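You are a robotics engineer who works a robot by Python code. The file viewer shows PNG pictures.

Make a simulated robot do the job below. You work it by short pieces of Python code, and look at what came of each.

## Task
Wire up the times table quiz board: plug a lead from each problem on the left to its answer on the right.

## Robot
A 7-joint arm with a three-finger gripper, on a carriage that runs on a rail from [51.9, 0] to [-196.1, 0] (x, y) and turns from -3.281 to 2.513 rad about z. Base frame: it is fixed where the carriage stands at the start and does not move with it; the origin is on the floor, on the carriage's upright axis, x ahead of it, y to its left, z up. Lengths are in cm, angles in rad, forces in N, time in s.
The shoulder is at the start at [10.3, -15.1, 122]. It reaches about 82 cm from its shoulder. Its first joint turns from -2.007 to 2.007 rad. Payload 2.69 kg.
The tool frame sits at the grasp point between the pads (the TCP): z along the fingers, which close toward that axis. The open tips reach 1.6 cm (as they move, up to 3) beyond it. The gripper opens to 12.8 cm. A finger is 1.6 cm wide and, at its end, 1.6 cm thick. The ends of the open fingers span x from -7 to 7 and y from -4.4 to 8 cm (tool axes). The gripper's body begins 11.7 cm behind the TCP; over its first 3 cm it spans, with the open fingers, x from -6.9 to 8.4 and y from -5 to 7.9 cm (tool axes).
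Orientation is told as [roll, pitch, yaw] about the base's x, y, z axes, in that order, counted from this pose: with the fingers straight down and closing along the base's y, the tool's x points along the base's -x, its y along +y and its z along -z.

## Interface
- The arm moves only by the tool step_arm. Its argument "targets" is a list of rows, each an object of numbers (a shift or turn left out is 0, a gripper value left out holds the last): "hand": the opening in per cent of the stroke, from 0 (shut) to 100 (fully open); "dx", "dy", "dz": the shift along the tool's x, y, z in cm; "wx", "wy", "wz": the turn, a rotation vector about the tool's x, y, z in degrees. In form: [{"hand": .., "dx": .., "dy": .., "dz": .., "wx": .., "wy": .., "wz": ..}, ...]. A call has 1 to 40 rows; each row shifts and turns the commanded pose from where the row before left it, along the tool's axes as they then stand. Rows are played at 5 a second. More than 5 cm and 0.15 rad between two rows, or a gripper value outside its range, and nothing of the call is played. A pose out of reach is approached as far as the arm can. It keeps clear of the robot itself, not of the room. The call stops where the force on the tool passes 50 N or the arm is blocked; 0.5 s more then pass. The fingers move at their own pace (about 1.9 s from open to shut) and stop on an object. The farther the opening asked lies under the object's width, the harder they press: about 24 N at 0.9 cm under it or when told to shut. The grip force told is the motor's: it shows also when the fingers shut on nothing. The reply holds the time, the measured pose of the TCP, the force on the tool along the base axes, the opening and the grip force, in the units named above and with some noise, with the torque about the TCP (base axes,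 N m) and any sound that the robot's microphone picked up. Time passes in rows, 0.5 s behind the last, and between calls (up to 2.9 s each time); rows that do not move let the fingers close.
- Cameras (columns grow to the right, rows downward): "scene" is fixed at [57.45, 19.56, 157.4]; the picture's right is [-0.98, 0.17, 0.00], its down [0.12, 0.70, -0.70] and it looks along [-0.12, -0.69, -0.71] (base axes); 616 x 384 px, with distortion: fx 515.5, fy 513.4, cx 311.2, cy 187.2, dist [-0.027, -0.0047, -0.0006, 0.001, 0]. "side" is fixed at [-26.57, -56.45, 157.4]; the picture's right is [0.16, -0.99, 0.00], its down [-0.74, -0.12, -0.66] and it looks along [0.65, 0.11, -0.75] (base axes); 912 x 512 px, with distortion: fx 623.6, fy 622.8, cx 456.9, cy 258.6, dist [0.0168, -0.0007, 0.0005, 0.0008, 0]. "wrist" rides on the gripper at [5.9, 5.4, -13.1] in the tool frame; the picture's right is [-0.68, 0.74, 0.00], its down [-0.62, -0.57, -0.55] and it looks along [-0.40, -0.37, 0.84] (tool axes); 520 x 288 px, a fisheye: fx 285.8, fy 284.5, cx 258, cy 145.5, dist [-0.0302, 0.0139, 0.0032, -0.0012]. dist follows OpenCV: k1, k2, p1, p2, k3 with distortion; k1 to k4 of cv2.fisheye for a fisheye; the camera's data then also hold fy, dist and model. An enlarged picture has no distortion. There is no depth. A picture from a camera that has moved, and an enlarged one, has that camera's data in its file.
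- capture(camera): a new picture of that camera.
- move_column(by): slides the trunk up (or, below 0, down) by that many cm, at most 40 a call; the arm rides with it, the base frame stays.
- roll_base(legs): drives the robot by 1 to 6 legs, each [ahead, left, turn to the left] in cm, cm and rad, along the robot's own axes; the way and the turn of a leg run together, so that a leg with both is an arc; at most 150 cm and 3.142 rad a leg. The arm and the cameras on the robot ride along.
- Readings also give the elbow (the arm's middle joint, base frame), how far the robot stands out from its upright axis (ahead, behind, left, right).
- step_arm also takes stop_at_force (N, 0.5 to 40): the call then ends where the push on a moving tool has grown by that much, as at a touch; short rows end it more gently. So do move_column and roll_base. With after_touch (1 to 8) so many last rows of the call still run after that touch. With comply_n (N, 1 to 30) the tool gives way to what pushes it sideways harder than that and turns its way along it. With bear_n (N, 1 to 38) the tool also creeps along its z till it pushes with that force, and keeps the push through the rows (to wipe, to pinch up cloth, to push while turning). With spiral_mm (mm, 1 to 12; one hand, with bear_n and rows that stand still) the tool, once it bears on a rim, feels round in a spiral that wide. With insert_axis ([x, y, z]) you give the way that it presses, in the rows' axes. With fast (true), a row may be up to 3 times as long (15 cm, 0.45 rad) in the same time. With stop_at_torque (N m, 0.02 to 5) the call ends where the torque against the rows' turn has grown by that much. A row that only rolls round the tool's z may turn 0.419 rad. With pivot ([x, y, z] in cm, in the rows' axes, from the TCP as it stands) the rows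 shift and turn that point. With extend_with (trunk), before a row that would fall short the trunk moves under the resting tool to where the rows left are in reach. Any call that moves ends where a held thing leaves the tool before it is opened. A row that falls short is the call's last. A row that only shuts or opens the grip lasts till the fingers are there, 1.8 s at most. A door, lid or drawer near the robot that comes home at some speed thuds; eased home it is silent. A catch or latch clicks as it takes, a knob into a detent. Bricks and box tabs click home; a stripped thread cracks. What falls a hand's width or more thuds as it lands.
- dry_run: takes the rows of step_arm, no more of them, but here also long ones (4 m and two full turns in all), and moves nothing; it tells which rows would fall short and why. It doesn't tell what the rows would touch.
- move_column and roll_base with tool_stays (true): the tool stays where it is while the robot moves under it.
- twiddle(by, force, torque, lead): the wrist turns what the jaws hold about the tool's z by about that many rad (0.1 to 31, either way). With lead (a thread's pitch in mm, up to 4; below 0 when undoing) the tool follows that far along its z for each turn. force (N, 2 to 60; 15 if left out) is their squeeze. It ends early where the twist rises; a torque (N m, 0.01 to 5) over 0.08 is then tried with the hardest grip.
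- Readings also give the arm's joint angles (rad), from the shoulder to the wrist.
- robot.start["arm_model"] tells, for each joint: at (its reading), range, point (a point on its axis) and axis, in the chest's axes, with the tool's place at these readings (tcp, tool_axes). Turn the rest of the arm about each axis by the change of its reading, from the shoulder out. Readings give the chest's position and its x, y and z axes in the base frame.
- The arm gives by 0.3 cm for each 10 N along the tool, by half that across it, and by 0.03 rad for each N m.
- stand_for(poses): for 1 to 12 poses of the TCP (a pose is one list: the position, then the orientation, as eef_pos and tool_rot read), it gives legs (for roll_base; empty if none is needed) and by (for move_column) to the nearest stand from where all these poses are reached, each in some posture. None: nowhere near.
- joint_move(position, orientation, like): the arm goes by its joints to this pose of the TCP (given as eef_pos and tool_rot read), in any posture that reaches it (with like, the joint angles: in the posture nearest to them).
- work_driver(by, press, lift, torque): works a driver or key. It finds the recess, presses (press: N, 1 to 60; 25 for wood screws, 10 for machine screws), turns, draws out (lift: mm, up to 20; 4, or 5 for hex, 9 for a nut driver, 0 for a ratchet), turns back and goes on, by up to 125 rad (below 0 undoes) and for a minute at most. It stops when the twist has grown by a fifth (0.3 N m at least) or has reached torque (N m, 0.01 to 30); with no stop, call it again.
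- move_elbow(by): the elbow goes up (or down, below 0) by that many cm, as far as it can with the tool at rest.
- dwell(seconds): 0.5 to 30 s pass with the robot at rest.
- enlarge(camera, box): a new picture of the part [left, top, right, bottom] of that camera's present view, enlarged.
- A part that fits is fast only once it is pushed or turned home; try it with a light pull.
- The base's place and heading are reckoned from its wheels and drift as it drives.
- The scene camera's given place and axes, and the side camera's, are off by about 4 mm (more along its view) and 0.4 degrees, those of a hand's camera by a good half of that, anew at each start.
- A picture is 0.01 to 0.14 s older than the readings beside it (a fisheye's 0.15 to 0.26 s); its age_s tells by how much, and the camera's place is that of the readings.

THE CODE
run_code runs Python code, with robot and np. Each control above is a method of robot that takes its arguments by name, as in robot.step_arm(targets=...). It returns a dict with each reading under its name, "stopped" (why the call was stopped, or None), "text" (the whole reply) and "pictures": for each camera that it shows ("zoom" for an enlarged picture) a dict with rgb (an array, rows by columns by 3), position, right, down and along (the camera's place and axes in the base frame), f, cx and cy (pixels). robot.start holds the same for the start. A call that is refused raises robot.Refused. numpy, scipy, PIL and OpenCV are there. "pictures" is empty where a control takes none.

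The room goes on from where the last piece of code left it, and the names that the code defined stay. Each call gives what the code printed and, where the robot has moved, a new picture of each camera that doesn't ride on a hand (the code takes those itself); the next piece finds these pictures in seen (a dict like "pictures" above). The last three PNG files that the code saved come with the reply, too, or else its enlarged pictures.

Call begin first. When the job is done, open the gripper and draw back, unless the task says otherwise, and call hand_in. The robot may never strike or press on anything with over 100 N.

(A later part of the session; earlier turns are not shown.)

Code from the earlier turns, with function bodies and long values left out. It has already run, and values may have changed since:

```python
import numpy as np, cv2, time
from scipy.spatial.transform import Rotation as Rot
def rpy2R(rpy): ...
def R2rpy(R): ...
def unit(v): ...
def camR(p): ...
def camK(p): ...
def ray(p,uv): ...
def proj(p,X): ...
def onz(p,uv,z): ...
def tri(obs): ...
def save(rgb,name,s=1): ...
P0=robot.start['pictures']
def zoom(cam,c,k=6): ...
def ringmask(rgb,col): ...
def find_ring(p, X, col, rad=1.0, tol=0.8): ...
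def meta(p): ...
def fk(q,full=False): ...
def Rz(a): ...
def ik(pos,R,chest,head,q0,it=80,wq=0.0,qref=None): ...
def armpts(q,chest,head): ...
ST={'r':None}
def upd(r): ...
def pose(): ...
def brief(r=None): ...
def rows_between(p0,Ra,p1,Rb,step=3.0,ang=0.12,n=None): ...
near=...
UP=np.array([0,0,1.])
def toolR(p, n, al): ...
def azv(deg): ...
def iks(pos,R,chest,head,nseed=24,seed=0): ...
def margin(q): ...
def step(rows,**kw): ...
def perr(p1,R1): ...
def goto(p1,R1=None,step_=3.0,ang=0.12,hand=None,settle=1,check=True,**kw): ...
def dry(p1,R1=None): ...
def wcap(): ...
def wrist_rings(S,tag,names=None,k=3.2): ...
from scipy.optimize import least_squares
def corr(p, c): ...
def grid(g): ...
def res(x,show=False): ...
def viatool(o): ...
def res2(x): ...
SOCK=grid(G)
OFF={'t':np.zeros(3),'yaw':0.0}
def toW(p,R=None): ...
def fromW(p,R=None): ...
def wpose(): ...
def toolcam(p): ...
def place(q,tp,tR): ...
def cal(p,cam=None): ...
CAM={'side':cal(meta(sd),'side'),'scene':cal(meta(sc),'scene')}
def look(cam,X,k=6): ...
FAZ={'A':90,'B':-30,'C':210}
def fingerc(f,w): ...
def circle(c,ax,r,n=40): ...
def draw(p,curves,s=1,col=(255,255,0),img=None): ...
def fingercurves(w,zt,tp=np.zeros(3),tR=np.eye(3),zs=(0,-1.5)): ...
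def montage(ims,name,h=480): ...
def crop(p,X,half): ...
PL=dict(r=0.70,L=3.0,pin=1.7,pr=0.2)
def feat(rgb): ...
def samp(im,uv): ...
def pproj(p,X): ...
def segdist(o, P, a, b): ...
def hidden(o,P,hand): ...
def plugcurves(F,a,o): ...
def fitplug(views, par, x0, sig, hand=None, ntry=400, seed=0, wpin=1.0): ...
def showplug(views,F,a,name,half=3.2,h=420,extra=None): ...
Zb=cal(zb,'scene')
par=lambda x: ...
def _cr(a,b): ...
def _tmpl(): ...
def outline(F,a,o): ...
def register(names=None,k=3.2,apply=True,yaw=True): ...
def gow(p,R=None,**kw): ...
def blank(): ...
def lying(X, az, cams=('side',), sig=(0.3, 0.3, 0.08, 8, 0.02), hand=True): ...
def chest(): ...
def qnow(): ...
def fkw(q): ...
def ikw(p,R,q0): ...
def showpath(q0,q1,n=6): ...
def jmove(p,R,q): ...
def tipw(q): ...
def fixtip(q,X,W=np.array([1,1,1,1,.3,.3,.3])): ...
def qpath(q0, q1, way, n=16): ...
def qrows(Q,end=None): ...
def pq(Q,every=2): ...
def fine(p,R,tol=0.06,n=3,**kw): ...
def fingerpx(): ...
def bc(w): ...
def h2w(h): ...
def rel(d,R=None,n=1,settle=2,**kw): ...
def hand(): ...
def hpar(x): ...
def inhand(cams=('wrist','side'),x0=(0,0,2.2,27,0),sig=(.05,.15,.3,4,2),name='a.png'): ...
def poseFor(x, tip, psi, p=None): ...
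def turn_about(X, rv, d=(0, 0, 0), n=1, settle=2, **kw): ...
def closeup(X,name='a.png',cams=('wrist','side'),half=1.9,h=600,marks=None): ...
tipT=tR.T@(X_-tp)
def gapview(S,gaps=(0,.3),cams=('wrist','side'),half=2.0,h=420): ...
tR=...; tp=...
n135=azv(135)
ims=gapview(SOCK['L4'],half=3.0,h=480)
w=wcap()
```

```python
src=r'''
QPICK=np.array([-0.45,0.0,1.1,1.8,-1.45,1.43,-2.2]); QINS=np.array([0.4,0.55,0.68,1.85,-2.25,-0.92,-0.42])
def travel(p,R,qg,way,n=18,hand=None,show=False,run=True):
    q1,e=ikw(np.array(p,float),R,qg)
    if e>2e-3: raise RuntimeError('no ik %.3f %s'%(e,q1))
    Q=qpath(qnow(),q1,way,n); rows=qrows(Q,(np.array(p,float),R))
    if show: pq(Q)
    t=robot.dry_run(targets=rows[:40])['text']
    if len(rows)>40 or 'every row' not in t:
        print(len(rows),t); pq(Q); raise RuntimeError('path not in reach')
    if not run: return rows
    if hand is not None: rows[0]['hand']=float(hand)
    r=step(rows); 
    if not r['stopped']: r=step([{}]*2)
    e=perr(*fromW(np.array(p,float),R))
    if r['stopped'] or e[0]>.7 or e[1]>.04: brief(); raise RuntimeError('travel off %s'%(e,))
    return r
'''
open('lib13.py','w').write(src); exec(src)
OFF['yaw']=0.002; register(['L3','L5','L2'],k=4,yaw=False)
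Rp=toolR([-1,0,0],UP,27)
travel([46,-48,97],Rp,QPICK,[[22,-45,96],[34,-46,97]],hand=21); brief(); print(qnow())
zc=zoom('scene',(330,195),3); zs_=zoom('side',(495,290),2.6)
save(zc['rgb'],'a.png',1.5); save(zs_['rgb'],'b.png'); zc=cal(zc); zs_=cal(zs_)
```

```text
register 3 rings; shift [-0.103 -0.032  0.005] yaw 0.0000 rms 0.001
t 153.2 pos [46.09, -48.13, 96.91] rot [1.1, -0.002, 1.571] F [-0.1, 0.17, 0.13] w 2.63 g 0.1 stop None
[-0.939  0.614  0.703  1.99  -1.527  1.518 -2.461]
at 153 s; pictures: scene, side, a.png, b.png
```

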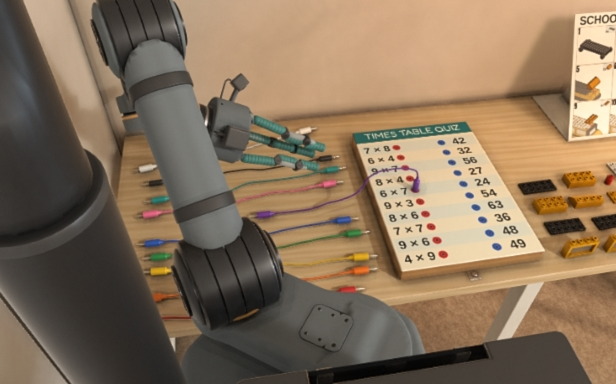

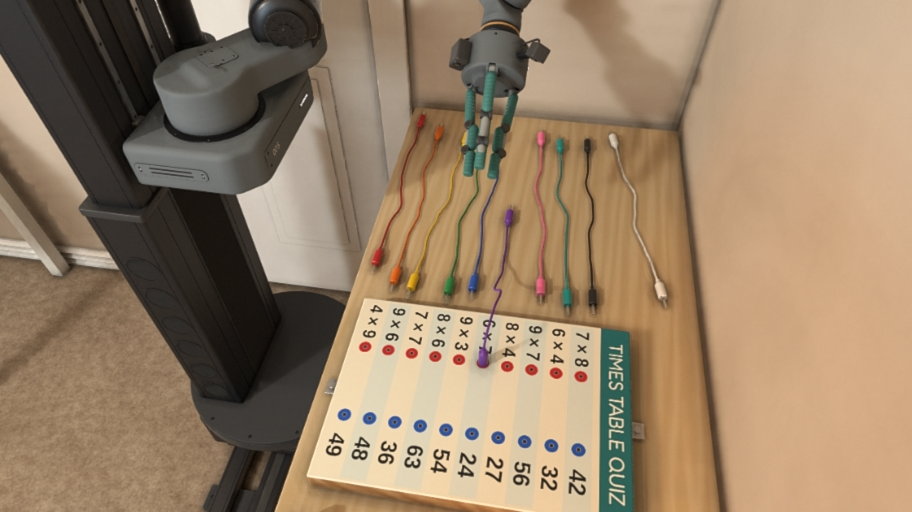

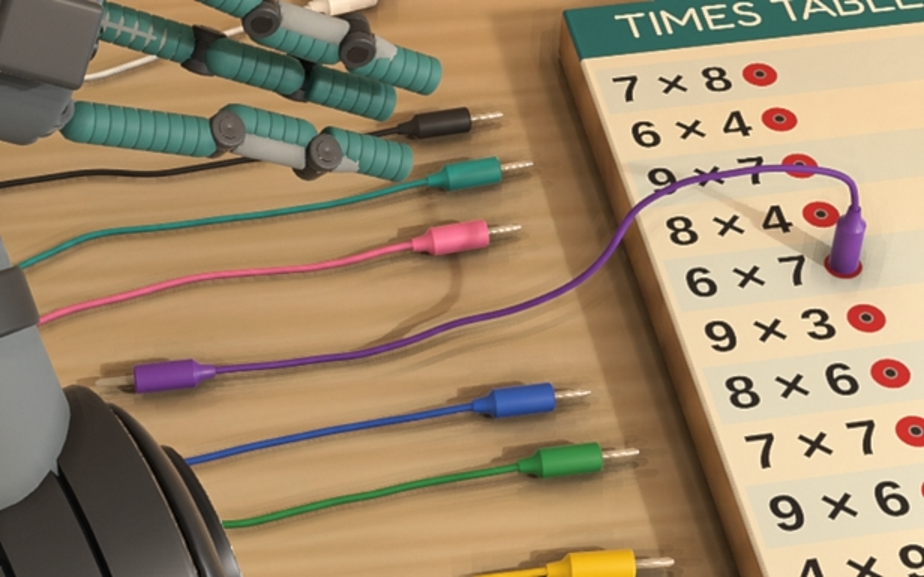

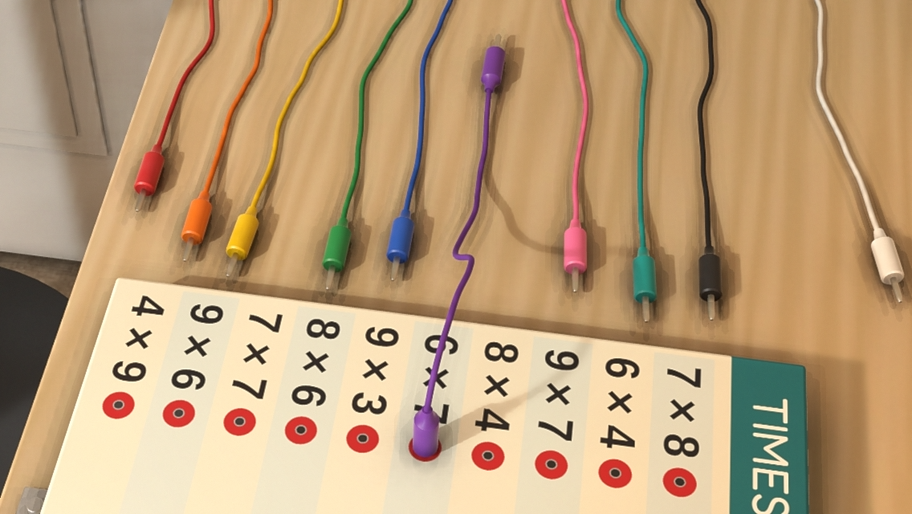

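```python
src=r'''
PL.update(r=0.70,L=2.75,pin=1.7)
def _tmpl():
    r,L=PL['r'],PL['L']; T=[]; rho=.13   # along a, n, bb ; normal: e, n, n*|b.e| ; kind ; offset along the normal
    for sg in (1,-1):
        for s in np.linspace(-L+.15,-.25,14): T.append([s,sg*r,0,0,sg,0,0,0])
        for s in np.linspace(.45,PL['pin']-.4,7): T.append([s,sg*PL['pr'],0,0,sg,0,1,0])
    for t in (-1.2,-1.05,-.9,-.75,-.6,-.45,-.2,0,.2,.45,.6,.75,.9,1.05,1.2): T.append([-rho,(r-rho)*np.sin(t),(r-rho)*np.cos(t),np.cos(t),0,np.sin(t),0 if abs(t)>.3 else 3,rho])
    for t in (-.7,-.35,0,0,.35,.7): T.append([PL['pin']-.13,0,0,np.cos(t),np.sin(t),0,2,.13])
    for sg in (1,-1):
        for s,rr in ((-2.85,.62),(-2.95,.53),(-3.05,.44)): T.append([s,sg*rr,0,-.6,sg*.8,0,4,0])
    return np.array(T)
TM=_tmpl()
def outline(F,a,o):
    v=unit(F-o); n=unit(_cr(a,v)); b=_cr(n,a); e=unit(a-v*(a@v)); bb=b if b@e>0 else -b
    P=F+TM[:,:3]@np.array([a,n,bb]); N=TM[:,3:6]@np.array([e,n,n*max(abs(b@e),.15)]); N/=np.linalg.norm(N,axis=1)[:,None]
    K=np.where((TM[:,6]==1)|(TM[:,6]==2),1,0); K[TM[:,6]==4]=9
    if a@v<-.1: K[TM[:,6]==3]=9
    return P+N*TM[:,7:8],N,K
def hidden(o,P,hand):
    if hand is None: return np.zeros(len(P),bool)
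    tp,tR,w=hand; h=np.zeros(len(P),bool)
    for f in 'ABC':
        c=fingerc(f,w); u=azv(FAZ[f]); T=lambda x: tp+tR@x
        h|=segdist(o,P,T(c+[0,0,2.15]),T(c+[0,0,-1]))<0.87
        h|=segdist(o,P,T(c+.6*u+[0,0,-.5]),T(c+.9*u+[0,0,-4.5]))<1.25
        h|=segdist(o,P,T(c+1.1*u+[0,0,-4.5]),T(3.2*u+[0,0,-11.7]))<1.0
    return h
def refine(views,par,x,x0,sig,hand=None,dls=(.16,.1,.07,.05),wv=None):
    x=np.array(x,float); x0=np.array(x0,float); sig=np.array(sig,float); V=[]
    for p in views: V.append((dict(position=np.array(p['position']),R=camR(p),f=p['f'],cx=p['cx'],cy=p['cy']),feat(p['rgb'])))
    for dl in dls:
        F,a=par(x); T=[]
        for vi,(q,ft) in enumerate(V):
            P,N,K=outline(F,a,q['position']); uv=pproj(q,P); sc=q['f']/np.linalg.norm(F-q['position'])
            n2=pproj(q,P+N*.05)-uv; n2/=np.linalg.norm(n2,axis=1)[:,None]
            ok=(K<9)&~hidden(q['position'],P,hand)&(uv.min(1)>8)&(uv[:,0]<ft.shape[1]-8)&(uv[:,1]<ft.shape[0]-8)
            ts=np.linspace(-dl,dl,21)*sc; idx=[];tg=[];ws=[]
            for i in np.where(ok)[0]:
                U=uv[i]+np.outer(ts,n2[i]); g=np.linalg.norm(samp(ft,U+n2[i]*1.5)-samp(ft,U-n2[i]*1.5),axis=1)
                g2=g*np.exp(-(ts/sc/dl)**2*.5); k=int(np.argmax(g2))
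                if k in (0,20) or g[k]<.012: continue
                lo,hi=max(0,k-2),min(21,k+3); t=(ts[lo:hi]*g[lo:hi]**3).sum()/(g[lo:hi]**3).sum()
                idx.append(i); tg.append(uv[i]+t*n2[i]); ws.append(min(1,g[k]/.04)*(1 if wv is None else wv[vi]))
            if idx: T.append((q,np.array(idx),np.array(tg),n2[idx],np.array(ws),sc))
        def f(y):
            F,a=par(y); out=[]
            for q,idx,tg,n2,ws,sc in T:
                r_=((pproj(q,outline(F,a,q['position'])[0][idx])-tg)*n2).sum(1)/sc/.025
                out.append(ws*np.sign(r_)*np.sqrt(2*np.log1p(r_**2/2))*.6)
            return np.concatenate(out+[(y-x0)/sig])
        s=least_squares(f,x,x_scale=sig,diff_step=None); x=s.x
    n=sum(len(t[1]) for t in T); F,a=par(x)
    return F,a,x,(n,float(np.sqrt((s.fun[:-len(x)]**2).mean())*.025/.6) if n else 9)
def plugcurves(F,a,o):
    v=unit(F-o); n=unit(np.cross(a,v)); r,L=PL['r'],PL['L']; P,N,K=outline(F,a,o); arc=P[42:57]
    return [np.vstack([F-a*L-n*r,F-a*.2-n*r,arc,F-a*.2+n*r,F-a*L+n*r]),circle(F-a*L,a,r),
      np.array([F+n*.2,F+n*.2+a*(PL['pin']-.3),F+n*.1+a*PL['pin'],F-n*.1+a*PL['pin'],F-n*.2+a*(PL['pin']-.3),F-n*.2])]
ZT=76.10; ZA=ZT+.70
def lying(X,az,cams=('side',),sig=(.3,.3,.03,8,.015),z=None,usehand=True):
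    z=ZA if z is None else z
    X=np.array([X[0],X[1],z]); vs=[look(c,X+azv(az)*.5,6 if c!='wrist' else 4.5) for c in cams]
    par=lambda x:(x[:3]+1.4*unit(azv(x[3])+[0,0,x[4]]),unit(azv(x[3])+[0,0,x[4]])); x0=[X[0],X[1],z,az,0]; h=hand() if usehand else None
    F,a,x,s=fitplug(vs,par,x0,sig,hand=h,ntry=200); F,a,x,q=refine(vs,par,x,x0,sig,hand=h)
    print('lying',cams,F,'az %.1f'%x[3],'pitch %.3f'%x[4],'score %.2f'%s,'n %d rms %.3f'%q)
    return F,a,s,vs
def azof(a): return float(np.degrees(np.arctan2(a[1],a[0])))
AL=27; SG=2.35
def hover(F,a,h=1.7,w=21):
    ap=unit(a*[1,1,0]); R=toolR(ap,UP,AL); X=F-ap*SG; X[2]=ZT+.8+h
    return X-R@bc(h2w(w)),R
def descend(F,a,w=21,name='a.png'):
    # from the hover pose: centre by the wrist view, feel down to the table, look again
    ap=unit(a*[1,1,0]); az=azof(a)
    F1,a1,s,v1=lying(F-ap*1.4,az,('wrist',),sig=(.2,.2,.01,1.5,.005)); tp,tR=wpose()
    d=F1-ap*SG-(tp+tR@bc(ST['r']['gripper_width'])); hgt=-d[2]; d[2]=0; print('corr',d,'height %.2f'%hgt)
    if np.linalg.norm(d)>.6 or s<.2: showplug(v1,F1,a1,name); raise RuntimeError('check the fit')
    rel(d,settle=1); r=rel([0,0,-(hgt-.65)],n=3,settle=0,stop_at_force=2.5)
    if not r['stopped']: r=rel([0,0,-1.0],n=14,settle=0,stop_at_force=2)
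    if not r['stopped']: brief(); raise RuntimeError('no touch')
    r=upd(robot.dwell(seconds=.5)); tp,tR=wpose(); c=tp+tR@bc(r['gripper_width']); print('touch: finger centre over table %.2f'%(c[2]-ZT),r['mean force'])
    F2,a2,s,v2=lying(F1-ap*1.4,az,('wrist',),sig=(.2,.2,.01,2,.005),z=c[2]-.10)
    side=np.cross(UP,ap); off=F2-a2*SG-c; print('off: along %.2f across %.2f'%(off@ap,off@side))
    ims=showplug(v2+[look('side',F2-ap)],F2,a2,name,half=3.6,extra=fingercurves(r['gripper_width'],2.45,tp,tR,(0,)))
    return dict(F=F2,a=a2,off=off,side=side,ap=ap,touch=c[2]-ZT,ims=ims)
def pinch(D,w0=21):
    rel(D['side']*(D['off']@D['side'])+[0,0,.03],settle=0)
    step([{'hand':17},{}]); rel([0,0,-.03-.025*(w0-17)],settle=1)
    step([{'hand':0},{}]); r=rel([0,0,2],n=4); brief()
    if not 1.45<r['gripper_width']<1.8: raise RuntimeError('odd grip')
    return np.array([0,-.1,SG+D['off']@D['ap']-.11,AL,0])
def inhand(x0,cams=('wrist',),sig=(.02,.07,.1,4,1.0),name='b.png',wv=None):
    tp,tR=wpose()
    def par(x): F,a=hpar(x); return tp+tR@F,tR@a
    F,a=par(np.array(x0,float)); vs=[look(c,F,5 if c=='wrist' else 6) for c in cams]
    F,a,x,s=fitplug(vs,par,x0,sig,hand=hand(),ntry=120); F,a,x,q=refine(vs,par,x,x0,sig,hand=hand(),wv=wv); ims=showplug(vs,F,a,name,half=2.8)
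    Ft,at=hpar(x); print('in hand',x,'tip',Ft+at*1.57,'score %.2f'%s,'n %d rms %.3f'%q); return x,ims
'''
open('lib14.py','w').write(src); exec(src)
NEAR={k:onz(CAM['scene'],v,ZA) for k,v in near.items()}
F,a,s,vs=lying(NEAR['blue'],180); showplug(vs,F,a,'b.png',h=300)
ph,Rh=hover(F,a); gow(ph+[0,0,3],Rh,settle=0); gow(ph,Rh,step_=1.5,settle=2); brief()
D=descend(F,a)
```

```text
lying ('side',) [ 36.343 -48.167  76.779] az 179.7 pitch -0.013 score 0.39 n 60 rms 0.009
t 155.6 pos [40.47, -48.32, 80.67] rot [1.097, 0.007, 1.565] F [-0.31, 0.08, -0.52] w 2.63 g 0.0 stop None
lying ('wrist',) [ 36.346 -48.003  76.801] az 180.1 pitch 0.001 score 0.60 n 43 rms 0.016
corr [-0.024  0.144  0.   ] height 1.92
touch: finger centre over table 0.90 [-0.05, -0.45, 0.38]
lying ('wrist',) [ 36.521 -48.229  76.897] az 179.7 pitch 0.001 score 0.43 n 50 rms 0.015
off: along -0.14 across 0.14
at 160 s; pictures: scene, side, b.png, a.png
```

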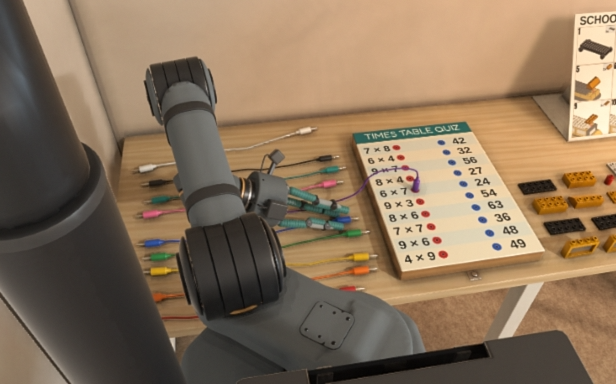

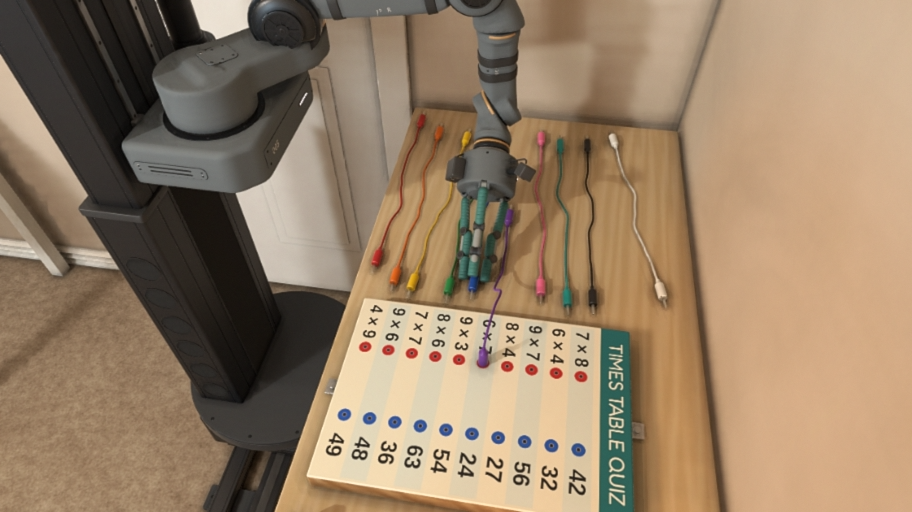

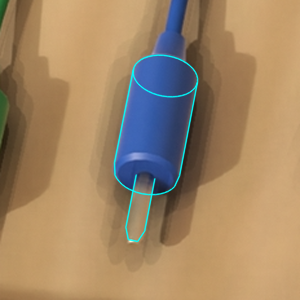

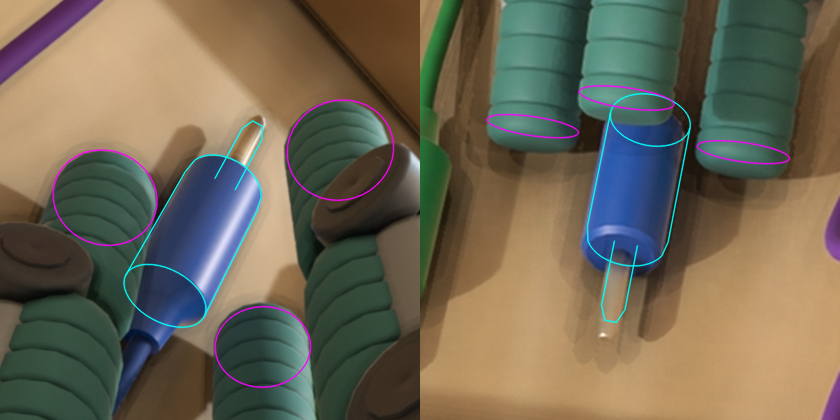

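```python
par=lambda x:(x[:3],unit(azv(x[3])+[0,0,x[4]]))
Fr,ar,x,q=refine([Zb],par,[39.163,-31.044,76.73,179.6,0],[39.163,-31.044,76.73,179.6,0],[.3,.3,.01,3,.005])
# unwrap the red plug into its own axes: 200 px per cm
o=Zb['position']; n=unit(np.cross(ar,Fr-o)); ss=np.arange(-4.4,2.2,.005); tt=np.arange(-1,1,.005)
Pg=(Fr+ss[None,:,None]*ar+tt[:,None,None]*n).reshape(-1,3); uv=pproj(dict(position=o,R=camR(Zb),f=Zb['f'],cx=Zb['cx'],cy=Zb['cy']),Pg).reshape(len(tt),len(ss),2).astype(np.float32)
im=cv2.remap(np.ascontiguousarray(Zb['rgb']),uv[...,0],uv[...,1],cv2.INTER_CUBIC)
for s_ in np.arange(-4,2.1,.5): cv2.line(im,(int((s_+4.4)*200),0),(int((s_+4.4)*200),40 if s_%1==0 else 20),(255,255,255),1)
for t_ in (-.7,-.2,.2,.7):
    for k in range(0,1320,40): cv2.line(im,(k,int((t_+1)*200)),(k+6,int((t_+1)*200)),(0,255,255),1)
save(im,'a.png'); print(Fr,ar@unit(Fr-o))
F,a,s,vs=lying(D['F']-D['ap']*1.4,180,('wrist','side'),sig=(.2,.2,.2,2,.03)); tp,tR=wpose(); c=tp+tR@bc(2.63); print(F-c)
showplug(vs,F,a,'b.png',half=3.6,extra=fingercurves(2.63,2.45,tp,tR,(0,)))
```

```text
[ 39.19 -31.05  76.73] 0.18777412504144397
lying ('wrist', 'side') [ 36.376 -48.17   76.771] az 180.1 pitch 0.011 score 0.39 n 110 rms 0.011
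[-2.353 -0.067 -0.228]
at 160 s; pictures: a.png, b.png
```

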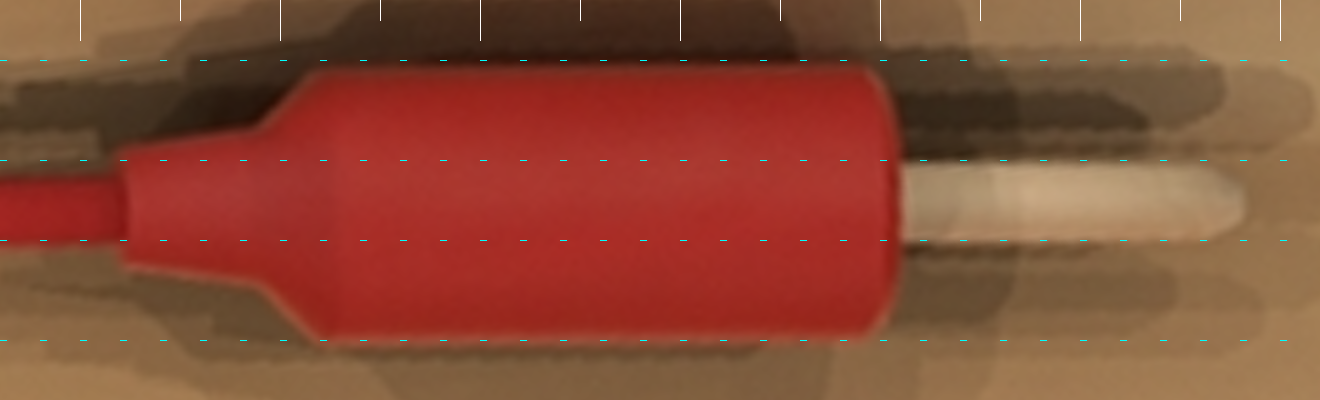

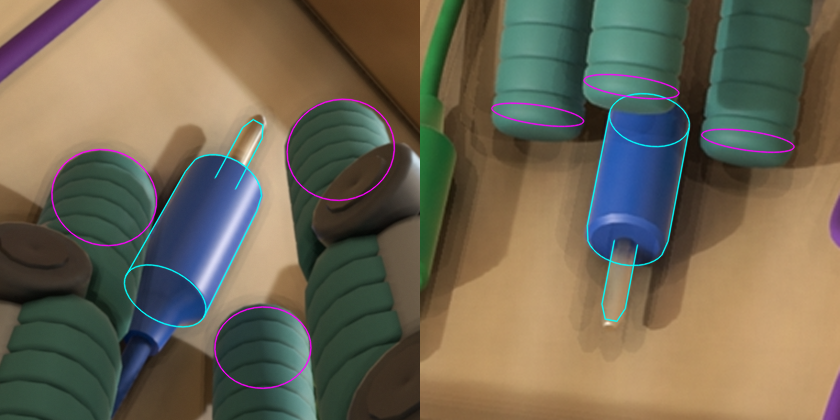

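```python
src=r'''
PL.update(r=0.69,L=2.8,pin=1.8); TM=_tmpl(); ZT=76.08; ZA=ZT+.69
import inspect
def pinch(D,w0=21):
    rel(D['side']*(D['off']@D['side'])+[0,0,.03],settle=0)
    step([{'hand':17},{}]); rel([0,0,-.10-.025*(w0-17)],settle=1)
    step([{'hand':0},{}]); r=rel([0,0,2],n=4); brief()
    if not 1.45<r['gripper_width']<1.85: raise RuntimeError('odd grip')
    return np.array([0,-.25,SG+D['off']@D['ap']-.11,AL,0])
def neigh(name):
    i=int(name[1]); o='R' if name[0]=='L' else 'L'
    return [name]+[name[0]+str(j) for j in (i-1,i+1,i-2,i+2) if 0<=j<10]+[o+str(i)]
def tipnow(x):
    tp,tR=wpose(); F,a=hpar(x); return tp+tR@(F+a*PL['pin']),tR@a
def align(x,name,h=0.45,pic='a.png',cams=('wrist',),reg=True):
    # measure the plug in the hand and the board, stand the plug upright and bring its tip h over the hole
    S=SOCK[name]
    if reg: register(neigh(name),k=4,yaw=False)
    x,ims=inhand(x,cams,name=None); tip,a=tipnow(x); rv=np.cross(a,-UP); print('tip-socket',tip-S,'lean %.1f'%np.degrees(np.linalg.norm(rv)))
    turn_about(tip,rv,d=S+[0,0,h]-tip,n=5)
    if reg: register(neigh(name),k=4,yaw=False)
    tip,a=tipnow(x); print('now',tip-S)
    mk=plugcurves(tip-a*PL['pin'],a,cal(meta(P0['wrist']),'wrist')['position'])
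    cu=closeup(S+[0,0,.7],name=None,h=420,half=1.7)
    montage(ims+[draw(q,[tip-a*.13,S,np.array([S,S+[0,0,2]])[[0]]],1,(0,255,255),q['rgb'].copy()) for q in cu],pic,420)
    return x,cu
def push(name,x,fmax=13.5,pic='a.png'):
    S=SOCK[name]; tip,a=tipnow(x); d=tip[2]-S[2]; log=[]; cmd=-d
    r=rel([0,0,-(d+.45)],n=int((d+.45)/.07),settle=3,stop_at_force=3.5); f=r.get('mean force',r['wrist_force']); dep=S[2]-tipnow(x)[0][2]
    if r['stopped'] and dep<.3:
        print('touch at depth %.2f'%dep,f); rel([0,0,.25]); closeup(S+[0,0,.7],name=pic,h=500,marks=[S]); return False
    for i in range(16):
        r=rel([0,0,-.2],n=3,settle=3,stop_at_force=9); f=r.get('mean force',r['wrist_force']); dep=S[2]-tipnow(x)[0][2]
        log.append('%.2f:%.1f(%.1f,%.1f)'%(dep,f[2],f[0],f[1]))
        if r['stopped'] or f[2]>fmax or np.hypot(f[0],f[1])>8 or dep>2.35: break
    print(' '.join(log)); brief()
    return dep>1.5 and f[2]>10
def gapview(S,gaps=(0,.3),cams=('wrist','side'),half=2.0,h=420):
    cu=closeup(S+[0,0,.6],name=None,cams=cams,half=half,h=h); ims=[]
    for q in cu:
        im=q['rgb'].copy()
        for g,c in zip(gaps,[(0,255,255),(255,255,0),(0,255,0)]): im=draw(q,[circle(S+[0,0,g+.08],UP,PL['r']-.02)],1,c,im)
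        ims.append(im)
    return ims
def release(name,psi,w=22,pic='a.png',up=6):
    rel([0,0,.3],n=2,settle=1); step([{'hand':w},{},{}]); n=azv(psi)
    r=rel(n*2.2+[0,0,1.5],n=4,settle=0,stop_at_force=4)
    if not r['stopped']: r=rel(n*2+[0,0,up],n=4,stop_at_force=4)
    brief()
    if r['stopped']: raise RuntimeError('caught')
    try: register(neigh(name),k=4,yaw=False)
    except Exception as e: print('no rings')
    montage(gapview(SOCK[name],half=2.4,h=360),pic,360)
'''
src+=open('lib14.py').read()[open('lib14.py').read().index('def descend'):open('lib14.py').read().index('def pinch')].replace('c[2]-.10','c[2]-.22').replace('hgt-.65','hgt-.75')
open('lib15.py','w').write(src); exec(src)
D['off']=F+a*.0-a*SG-c
xh=pinch(D); print(xh); xh,_=inhand(xh,name='b.png')
def carryL(name,x,psi=135,h=2.0):
    S=SOCK[name]; p,R=poseFor(x,S+[0,0,h],psi); t=tipw(qnow())
    way=[[t[0]-1,t[1],84],[31,(t[1]+2*S[1])/3,86.2]]
    return travel(p,R,QINS,way,n=24)
carryL('L5',xh); brief(); print(qnow())
xh,cu=align(xh,'L5')
```

```text
t 168.0 pos [40.44, -48.14, 80.83] rot [1.097, 0.007, 1.565] F [0.23, 0.11, -0.14] w 1.61 g 23.6 stop None
[ 0.    -0.25   2.243 27.     0.   ]
in hand [ 0.002 -0.283  2.218 28.378 -0.903] tip [-0.058  0.741  5.917] score 0.60 n 32 rms 0.016
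t 174.8 pos [20.21, -47.19, 86.94] rot [-0.496, 0.019, 0.774] F [0.02, 0.13, 0.33] w 1.61 g 23.8 stop None
[ 0.801  0.075  0.611  2.091 -2.066 -0.775 -0.653]
register 5 rings; shift [ 0.036 -0.066 -0.064] yaw -0.0000 rms 0.005
in hand [ 0.01  -0.322  2.222 28.709 -0.235] tip [-0.005  0.729  5.931] score 0.47 n 35 rms 0.014
tip-socket [ 0.244 -0.315  1.896] lean 0.9
register 4 rings; shift [-0.103 -0.042 -0.044] yaw -0.0000 rms 0.006
now [-0.032 -0.013  0.42 ]
at 178 s; pictures: scene, side, b.png, a.png
```

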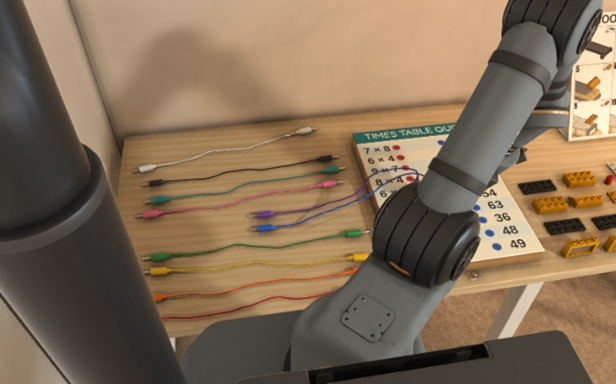

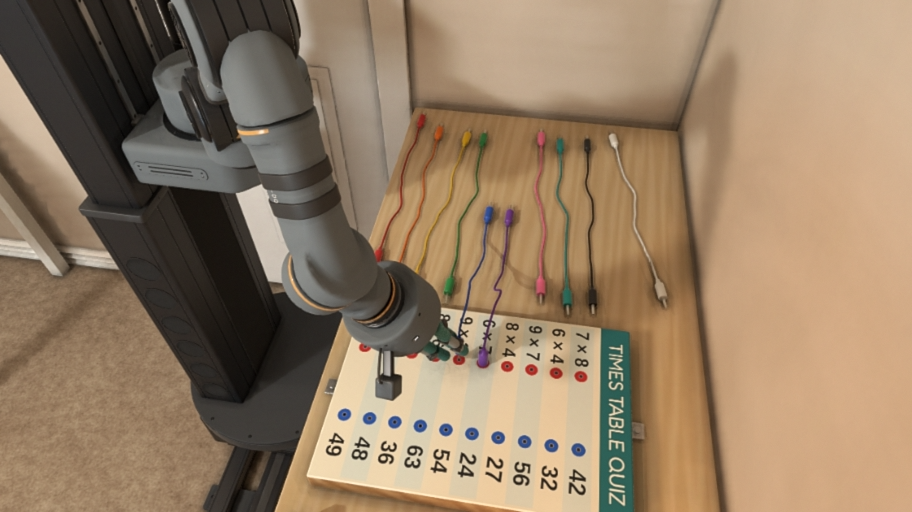

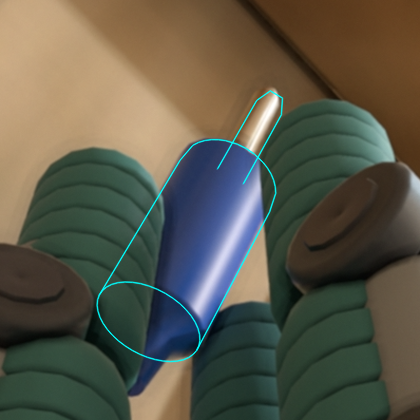

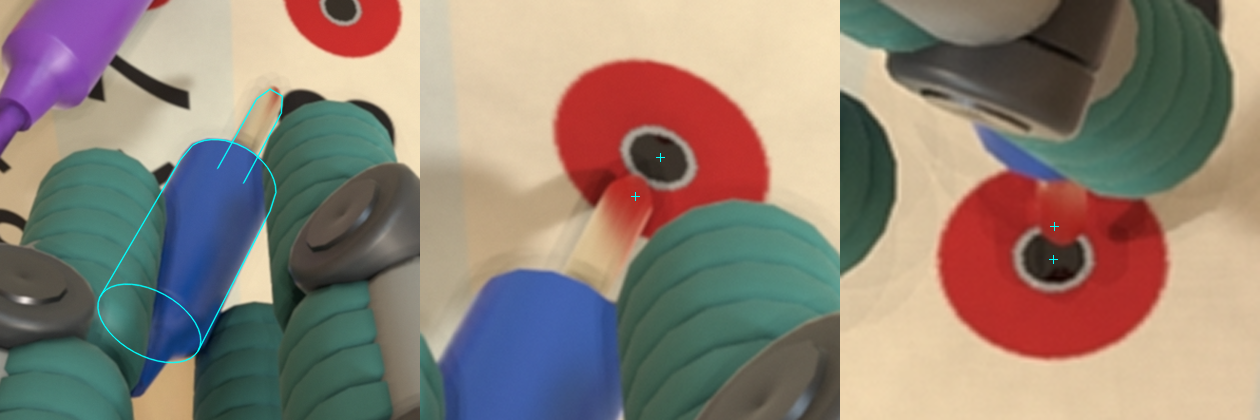

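```python
rel([0,.05,0],settle=0)
ok=push('L5',xh); print(ok)
if ok: release('L5',135)
```

```text
0.60:2.9(-0.1,-0.4) 0.63:2.5(0.3,0.0) 1.02:2.1(-0.5,-0.1) 1.16:4.5(-0.6,-0.5) 1.19:6.5(-1.6,-0.8) 1.17:9.5(-0.9,0.6) 1.60:7.7(-1.6,0.6) 1.63:8.2(-1.2,0.7) 1.63:13.4(-1.4,-0.5) 1.64:18.7(-0.9,-1.2)
t 198.1 pos [19.9, -46.86, 83.42] rot [-0.508, 0.006, 0.774] F [-0.91, -1.2, 18.72] w 1.61 g 23.8 stop None
True
t 204.8 pos [16.88, -43.96, 90.38] rot [-0.5, -0.002, 0.774] F [0.5, -0.16, 0.12] w 2.82 g 0.0 stop None
register 3 rings; shift [0.117 0.028 0.072] yaw -0.0000 rms 0.006
at 205 s; pictures: scene, side, a.png
```

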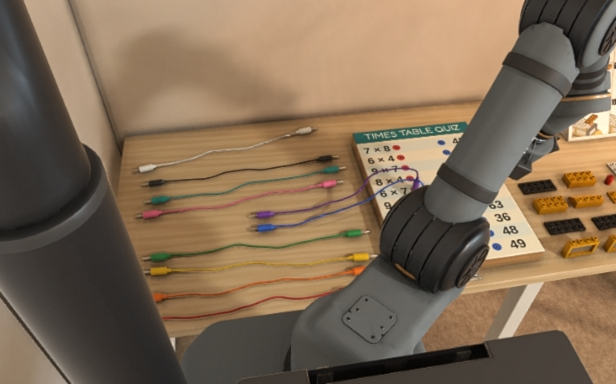

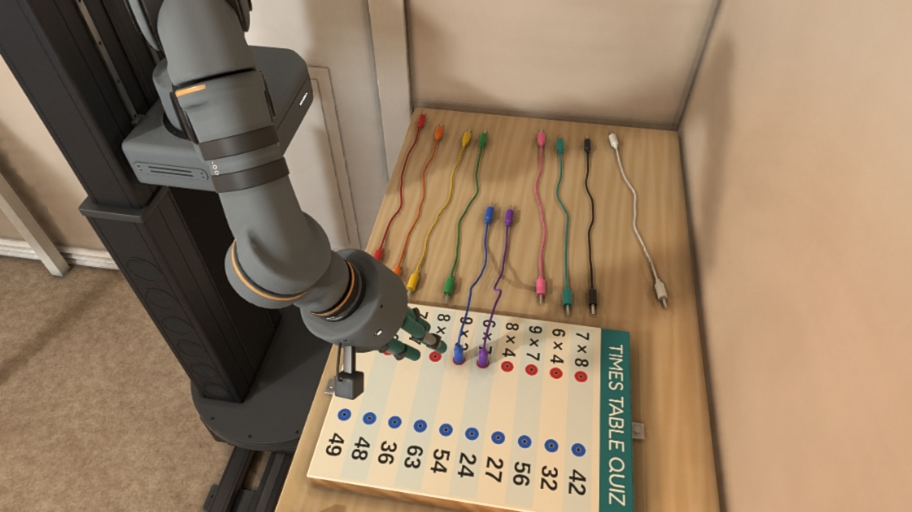

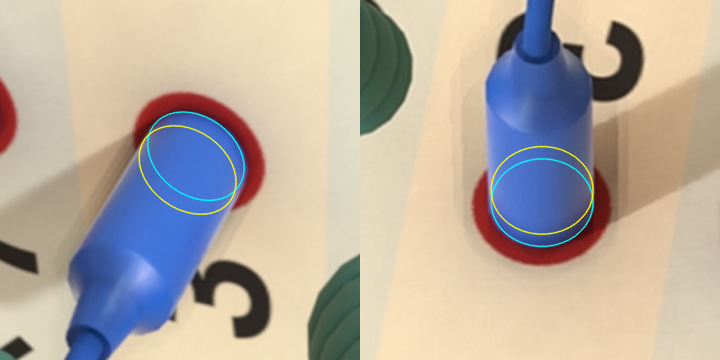

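```python
src=r'''
def carryL(name,x,psi=135,h=2.0):
    S=SOCK[name]; p,R=poseFor(x,S+[0,0,h],psi); t=tipw(qnow())
    way=[[t[0]-1,t[1],84],[31,(t[1]+2*S[1])/3,86.2]]
    return travel(p,R,QINS,way,n=24)
def fetchN(col,az=180,w=21,X=None):
    X=NEAR[col] if X is None else X
    t=tipw(qnow()); R=toolR(azv(az),UP,AL); p=np.array([X[0]+4.5,X[1],92.5])
    travel(p,R,QPICK,[[t[0]+2,t[1],max(t[2],92)],[32,(t[1]+X[1])/2,93]],hand=w)
    F,a,s,vs=lying(X,az,sig=(.4,.4,.03,10,.015)); i0=showplug(vs,F,a,None,h=300)
    if s<.2: montage(i0,'a.png',300); raise RuntimeError('check the side fit')
    ph,Rh=hover(F,a,w=w); gow(ph+[0,0,3],Rh,settle=0,stop_at_force=5); gow(ph,Rh,step_=1.5,settle=2,stop_at_force=3)
    D=descend(F,a,w=w,name=None); montage(i0+D['ims'],'b.png',300)
    if not(.7<D['touch']<1.15) or abs(D['off']@D['side'])>.35 or abs(D['off']@D['ap'])>.35: raise RuntimeError('check the straddle')
    return D
'''
open('lib16.py','w').write(src); exec(src)
D=fetchN('green'); xh=pinch(D); carryL('L6',xh); print(qnow()); xh,cu=align(xh,'L6')
```

```text
lying ('side',) [ 35.042 -44.298  76.77 ] az 179.4 pitch 0.001 score 0.40 n 60 rms 0.005
lying ('wrist',) [ 35.307 -44.362  76.769] az 179.6 pitch -0.000 score 0.39 n 44 rms 0.012
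corr [ 0.121 -0.109  0.   ] height 1.79
touch: finger centre over table 0.87 [-0.01, -0.51, 0.47]
lying ('wrist',) [ 35.183 -44.415  76.733] az 179.6 pitch 0.000 score 0.43 n 57 rms 0.010
off: along 0.12 across 0.00
t 229.9 pos [39.37, -44.44, 80.94] rot [1.098, -0.008, 1.559] F [0.08, 0.1, -0.12] w 1.63 g 23.9 stop None
[ 0.471  0.637  0.607  2.07  -2.22  -0.876 -0.677]
register 6 rings; shift [0.009 0.012 0.003] yaw -0.0000 rms 0.013
in hand [ 0.001 -0.27   2.357 29.045  0.074] tip [0.006 0.861 6.014] score 0.57 n 36 rms 0.011
tip-socket [-0.136  0.005  1.83 ] lean 1.8
register 5 rings; shift [-0.187 -0.092 -0.055] yaw -0.0000 rms 0.018
now [0.002 0.028 0.484]
at 239 s; pictures: scene, side, b.png, a.png
```

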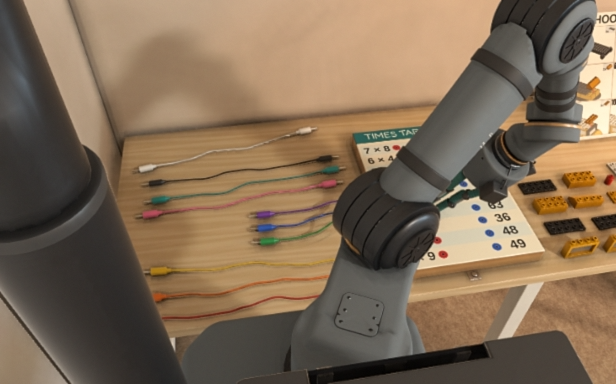

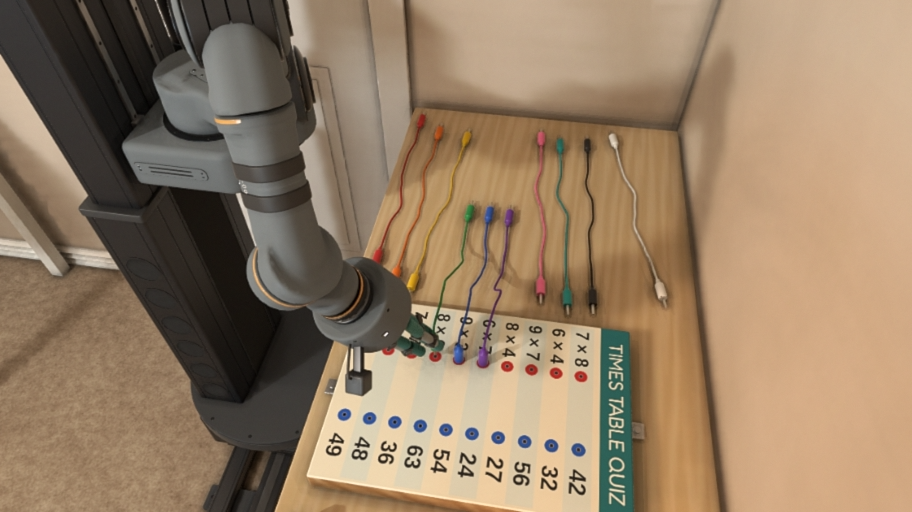

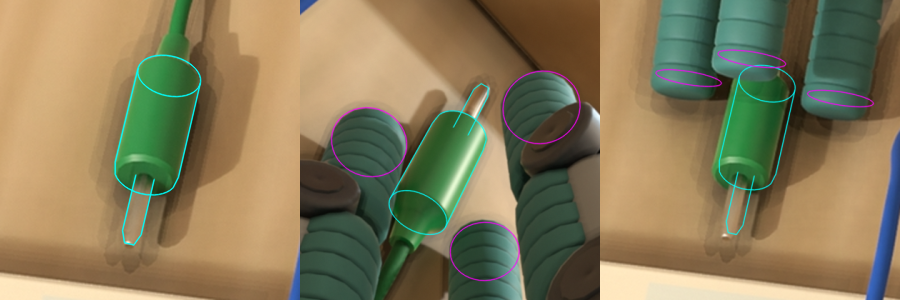

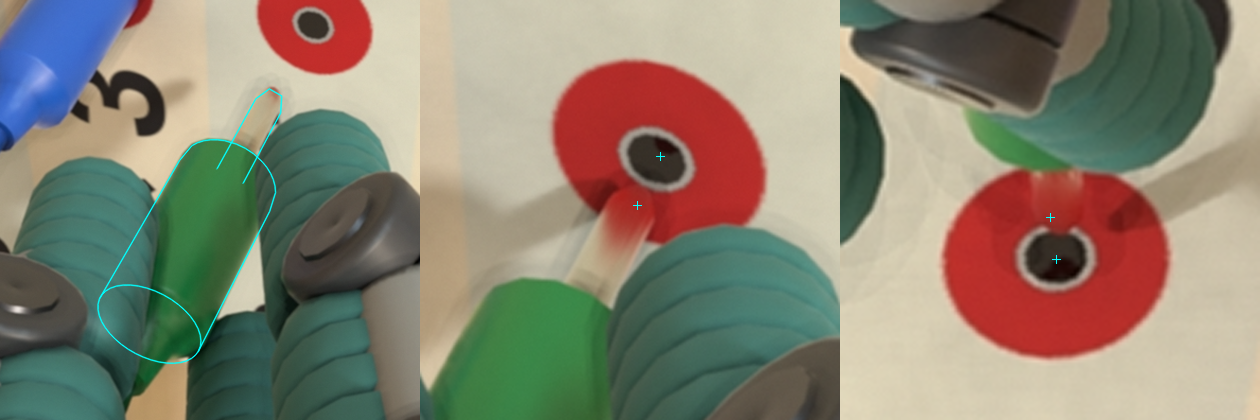

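```python
rel([0,.03,0],settle=0)
ok=push('L6',xh); print(ok)
if ok:
    release('L6',135)
    t=tipw(qnow()); X=NEAR['yellow']
    travel([X[0]+4.5,X[1],92.5],toolR(azv(176),UP,AL),QPICK,[[t[0]+2,t[1],max(t[2],92)],[32,(t[1]+X[1])/2,93]],hand=21); print(qnow())
    LY={}
    for c in ('yellow','orange','red'):
        F,a,s,vs=lying(NEAR[c],177,sig=(.4,.4,.03,10,.015)); LY[c]=(F,a); print(c,F-a*2.35)
    z=look('side',NEAR['orange'],6); save(draw(z,sum([plugcurves(*LY[c],z['position']) for c in LY],[]),1,(0,255,255)),'b.png')
```

```text
touch at depth -0.02 [-0.7, -0.7, -0.1]
False
at 245 s; pictures: scene, side, a.png
```

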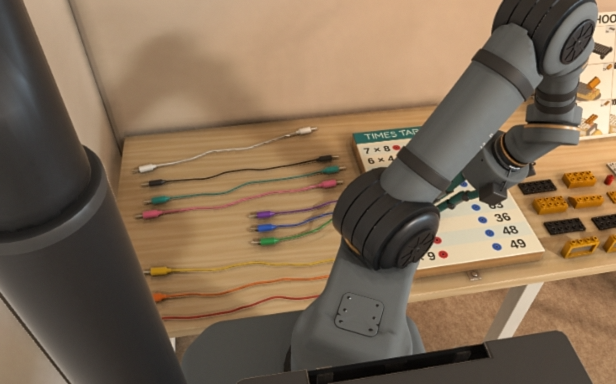

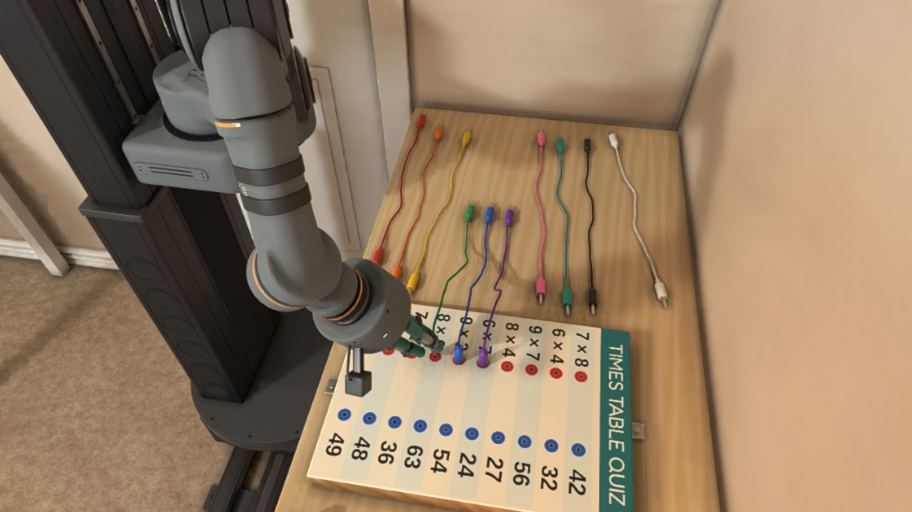

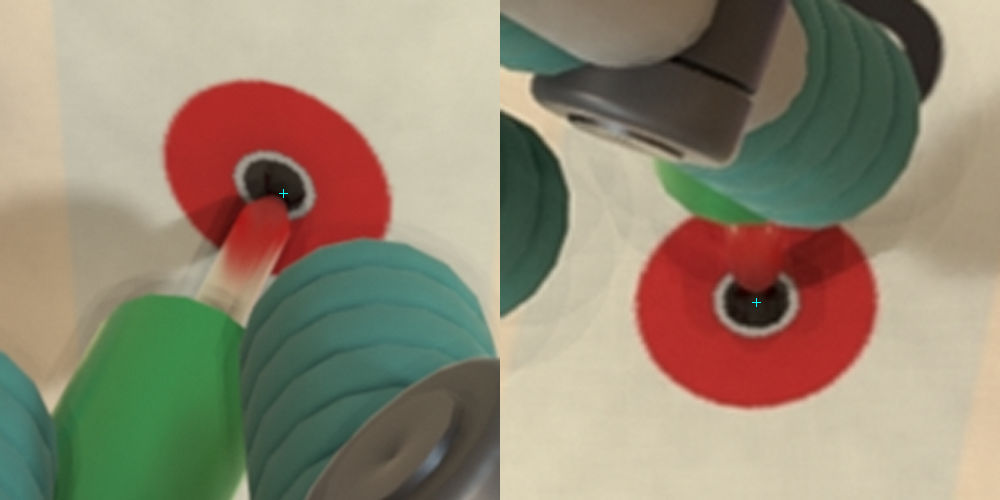

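```python
src=r'''
def ring_edges(z,X,col,hand_=None,rad=0.875):
    # edge points of a ring's outer rim (parts hidden by fingers or a plug are left out)
    t=np.linspace(0,2*np.pi,72,endpoint=False); U=np.c_[np.cos(t),np.sin(t),0*t]; q=dict(position=z['position'],R=camR(z),f=z['f'],cx=z['cx'],cy=z['cy'])
    f=cv2.GaussianBlur(np.ascontiguousarray(z['rgb']).astype(np.float32),(0,0),.8); R_,G_,B_=f[...,0],f[...,1],f[...,2]
    m=(R_-G_)/(R_+G_+1) if col=='L' else (B_-R_)/(B_+R_+1)
    lo,hi=(.2,.5) if col=='L' else (0.0,.25)
    rs=np.linspace(rad-.3,rad+.3,41); pts=[]; H,W=m.shape
    for u in U:
        P=X+rs[:,None]*u; uv=pproj(q,P)
        if uv.min()<2 or uv[:,0].max()>W-3 or uv[:,1].max()>H-3: continue
        v=samp(m,uv); g=samp(G_,uv); r_=samp(R_,uv)
        if v[:4].mean()<hi or v[-4:].mean()>lo: continue
        if not (r_[-4:].mean()>.93*g[-4:].mean() and g[-4:].mean()>95): continue   # the board outside
        ch=g if col=='L' else r_; th=(ch[:4].mean()+ch[-4:].mean())/2; k=np.where((ch[:-1]<th)&(ch[1:]>=th))[0]
        if len(k)!=1: continue
        k=k[0]; pts.append(uv[k]+(uv[k+1]-uv[k])*(th-ch[k])/(ch[k+1]-ch[k]))
    return np.array(pts)
USED=set()
def reg6(name,k=4,verbose=True):
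    # the tool's true pose against the board from the rings near one socket
    tp,tR=wpose(); base=cal(meta(P0['wrist']),'wrist'); Z=[look('wrist',SOCK[name],5)]
    for m in neigh(name)[1:]:
        c=proj(base,SOCK[m])
        if m not in USED and 20<c[0]<500 and 15<c[1]<273 and np.linalg.norm(c-proj(base,SOCK[name]))>30: Z.append(look('wrist',SOCK[m],4))
    def moved(z,x):
        q=dict(z); Q=Rot.from_rotvec(x[3:6]).as_matrix(); c=SOCK[name]; q['position']=c+Q@(z['position']-c)+x[:3]; q['right'],q['down'],q['along']=(Q@camR(z)).T; return q
    x=np.zeros(7)
    for it in range(3):
        E=[]
        for zi,z in enumerate(Z):
            for m in neigh(name):
                if m in USED or (m==name and zi>0): continue
                e=ring_edges(moved(z,x),SOCK[m],m[0])
                if len(e)>=(12 if m==name else 30): E.append((meta(z),m,ray(z,e),3 if m==name else 1))
        def f(x):
            Q=Rot.from_rotvec(x[3:6]).as_matrix(); out=[]; c=SOCK[name]
            for z,m,d,w in E:
                o=c+Q@(z['position']-c)+x[:3]; d=d@Q.T; P=o+d*((SOCK[m][2]-o[2])/d[:,2])[:,None]
                out.append(w*(np.linalg.norm((P-SOCK[m])[:,:2],axis=1)-.875-x[6])/.03)
            return np.concatenate(out+[x[:3]/.15,x[3:6]/.005,x[6:]/.02])
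        s=least_squares(f,x,x_scale=[1,1,1,.03,.03,.03,1],loss='soft_l1'); x=s.x
    Q=Rot.from_rotvec(x[3:6]).as_matrix(); c=SOCK[name]
    if verbose: print('reg6',[(m,len(d)) for _,m,d,_ in E],x[:3],np.degrees(x[3:6]).round(2),'dr %.3f rms %.3f'%(x[6],s.fun[:-7].std()*.03))
    return c+Q@(tp-c)+x[:3],Q@tR
def big(q,X,half,h):
    q=crop(q,X,half*q['f']/np.linalg.norm(X-q['position'])); s=h/q['rgb'].shape[0]
    q2=dict(q); q2['rgb']=cv2.resize(np.ascontiguousarray(q['rgb']),(h,h),interpolation=cv2.INTER_CUBIC); q2['f']=q['f']*s; q2['cx']=(q['cx']+.5)*s-.5; q2['cy']=(q['cy']+.5)*s-.5
    return q2
def pinview(name,x,T,h=500,half=1.3):
    S=SOCK[name]; F,a=hpar(x); F,a=T[0]+T[1]@F,T[1]@a; ims=[]
    zw=place(toolcam(zoom('wrist',proj(cal(meta(P0['wrist']),'wrist'),S+[0,0,.6]),6)),*T)
    for z in (zw,look('side',S+[0,0,.6])):
        q=big(z,S+[0,0,.6],half,h); im=draw(q,[plugcurves(F,a,q['position'])[2],circle(S,UP,.25)],1,(0,255,255),q['rgb'].copy()); ims.append(im)
    return ims
'''
open('lib17.py','w').write(src); exec(src)
USED|={'L4','L5'}
T=reg6('L6'); x2,ims=inhand(xh,name=None); F_,a_=hpar(x2); print(T[0]+T[1]@(F_+a_*1.8)-SOCK['L6'],T[1]@a_)
montage(pinview('L6',x2,T,700),'a.png',700)
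```

```text
reg6 [('L6', 55), ('L7', 51), ('L7', 72), ('L8', 72), ('L7', 72), ('L8', 72)] [ 0.069  0.054 -0.024] [-0.23 -0.08 -0.23] dr 0.028 rms 0.012
in hand [-0.003 -0.266  2.334 29.789  0.497] tip [0.03  0.898 5.97 ] score 0.46 n 37 rms 0.012
[-0.045  0.111  0.214] [-0.017  0.003 -1.   ]
at 249 s; pictures: a.png
```

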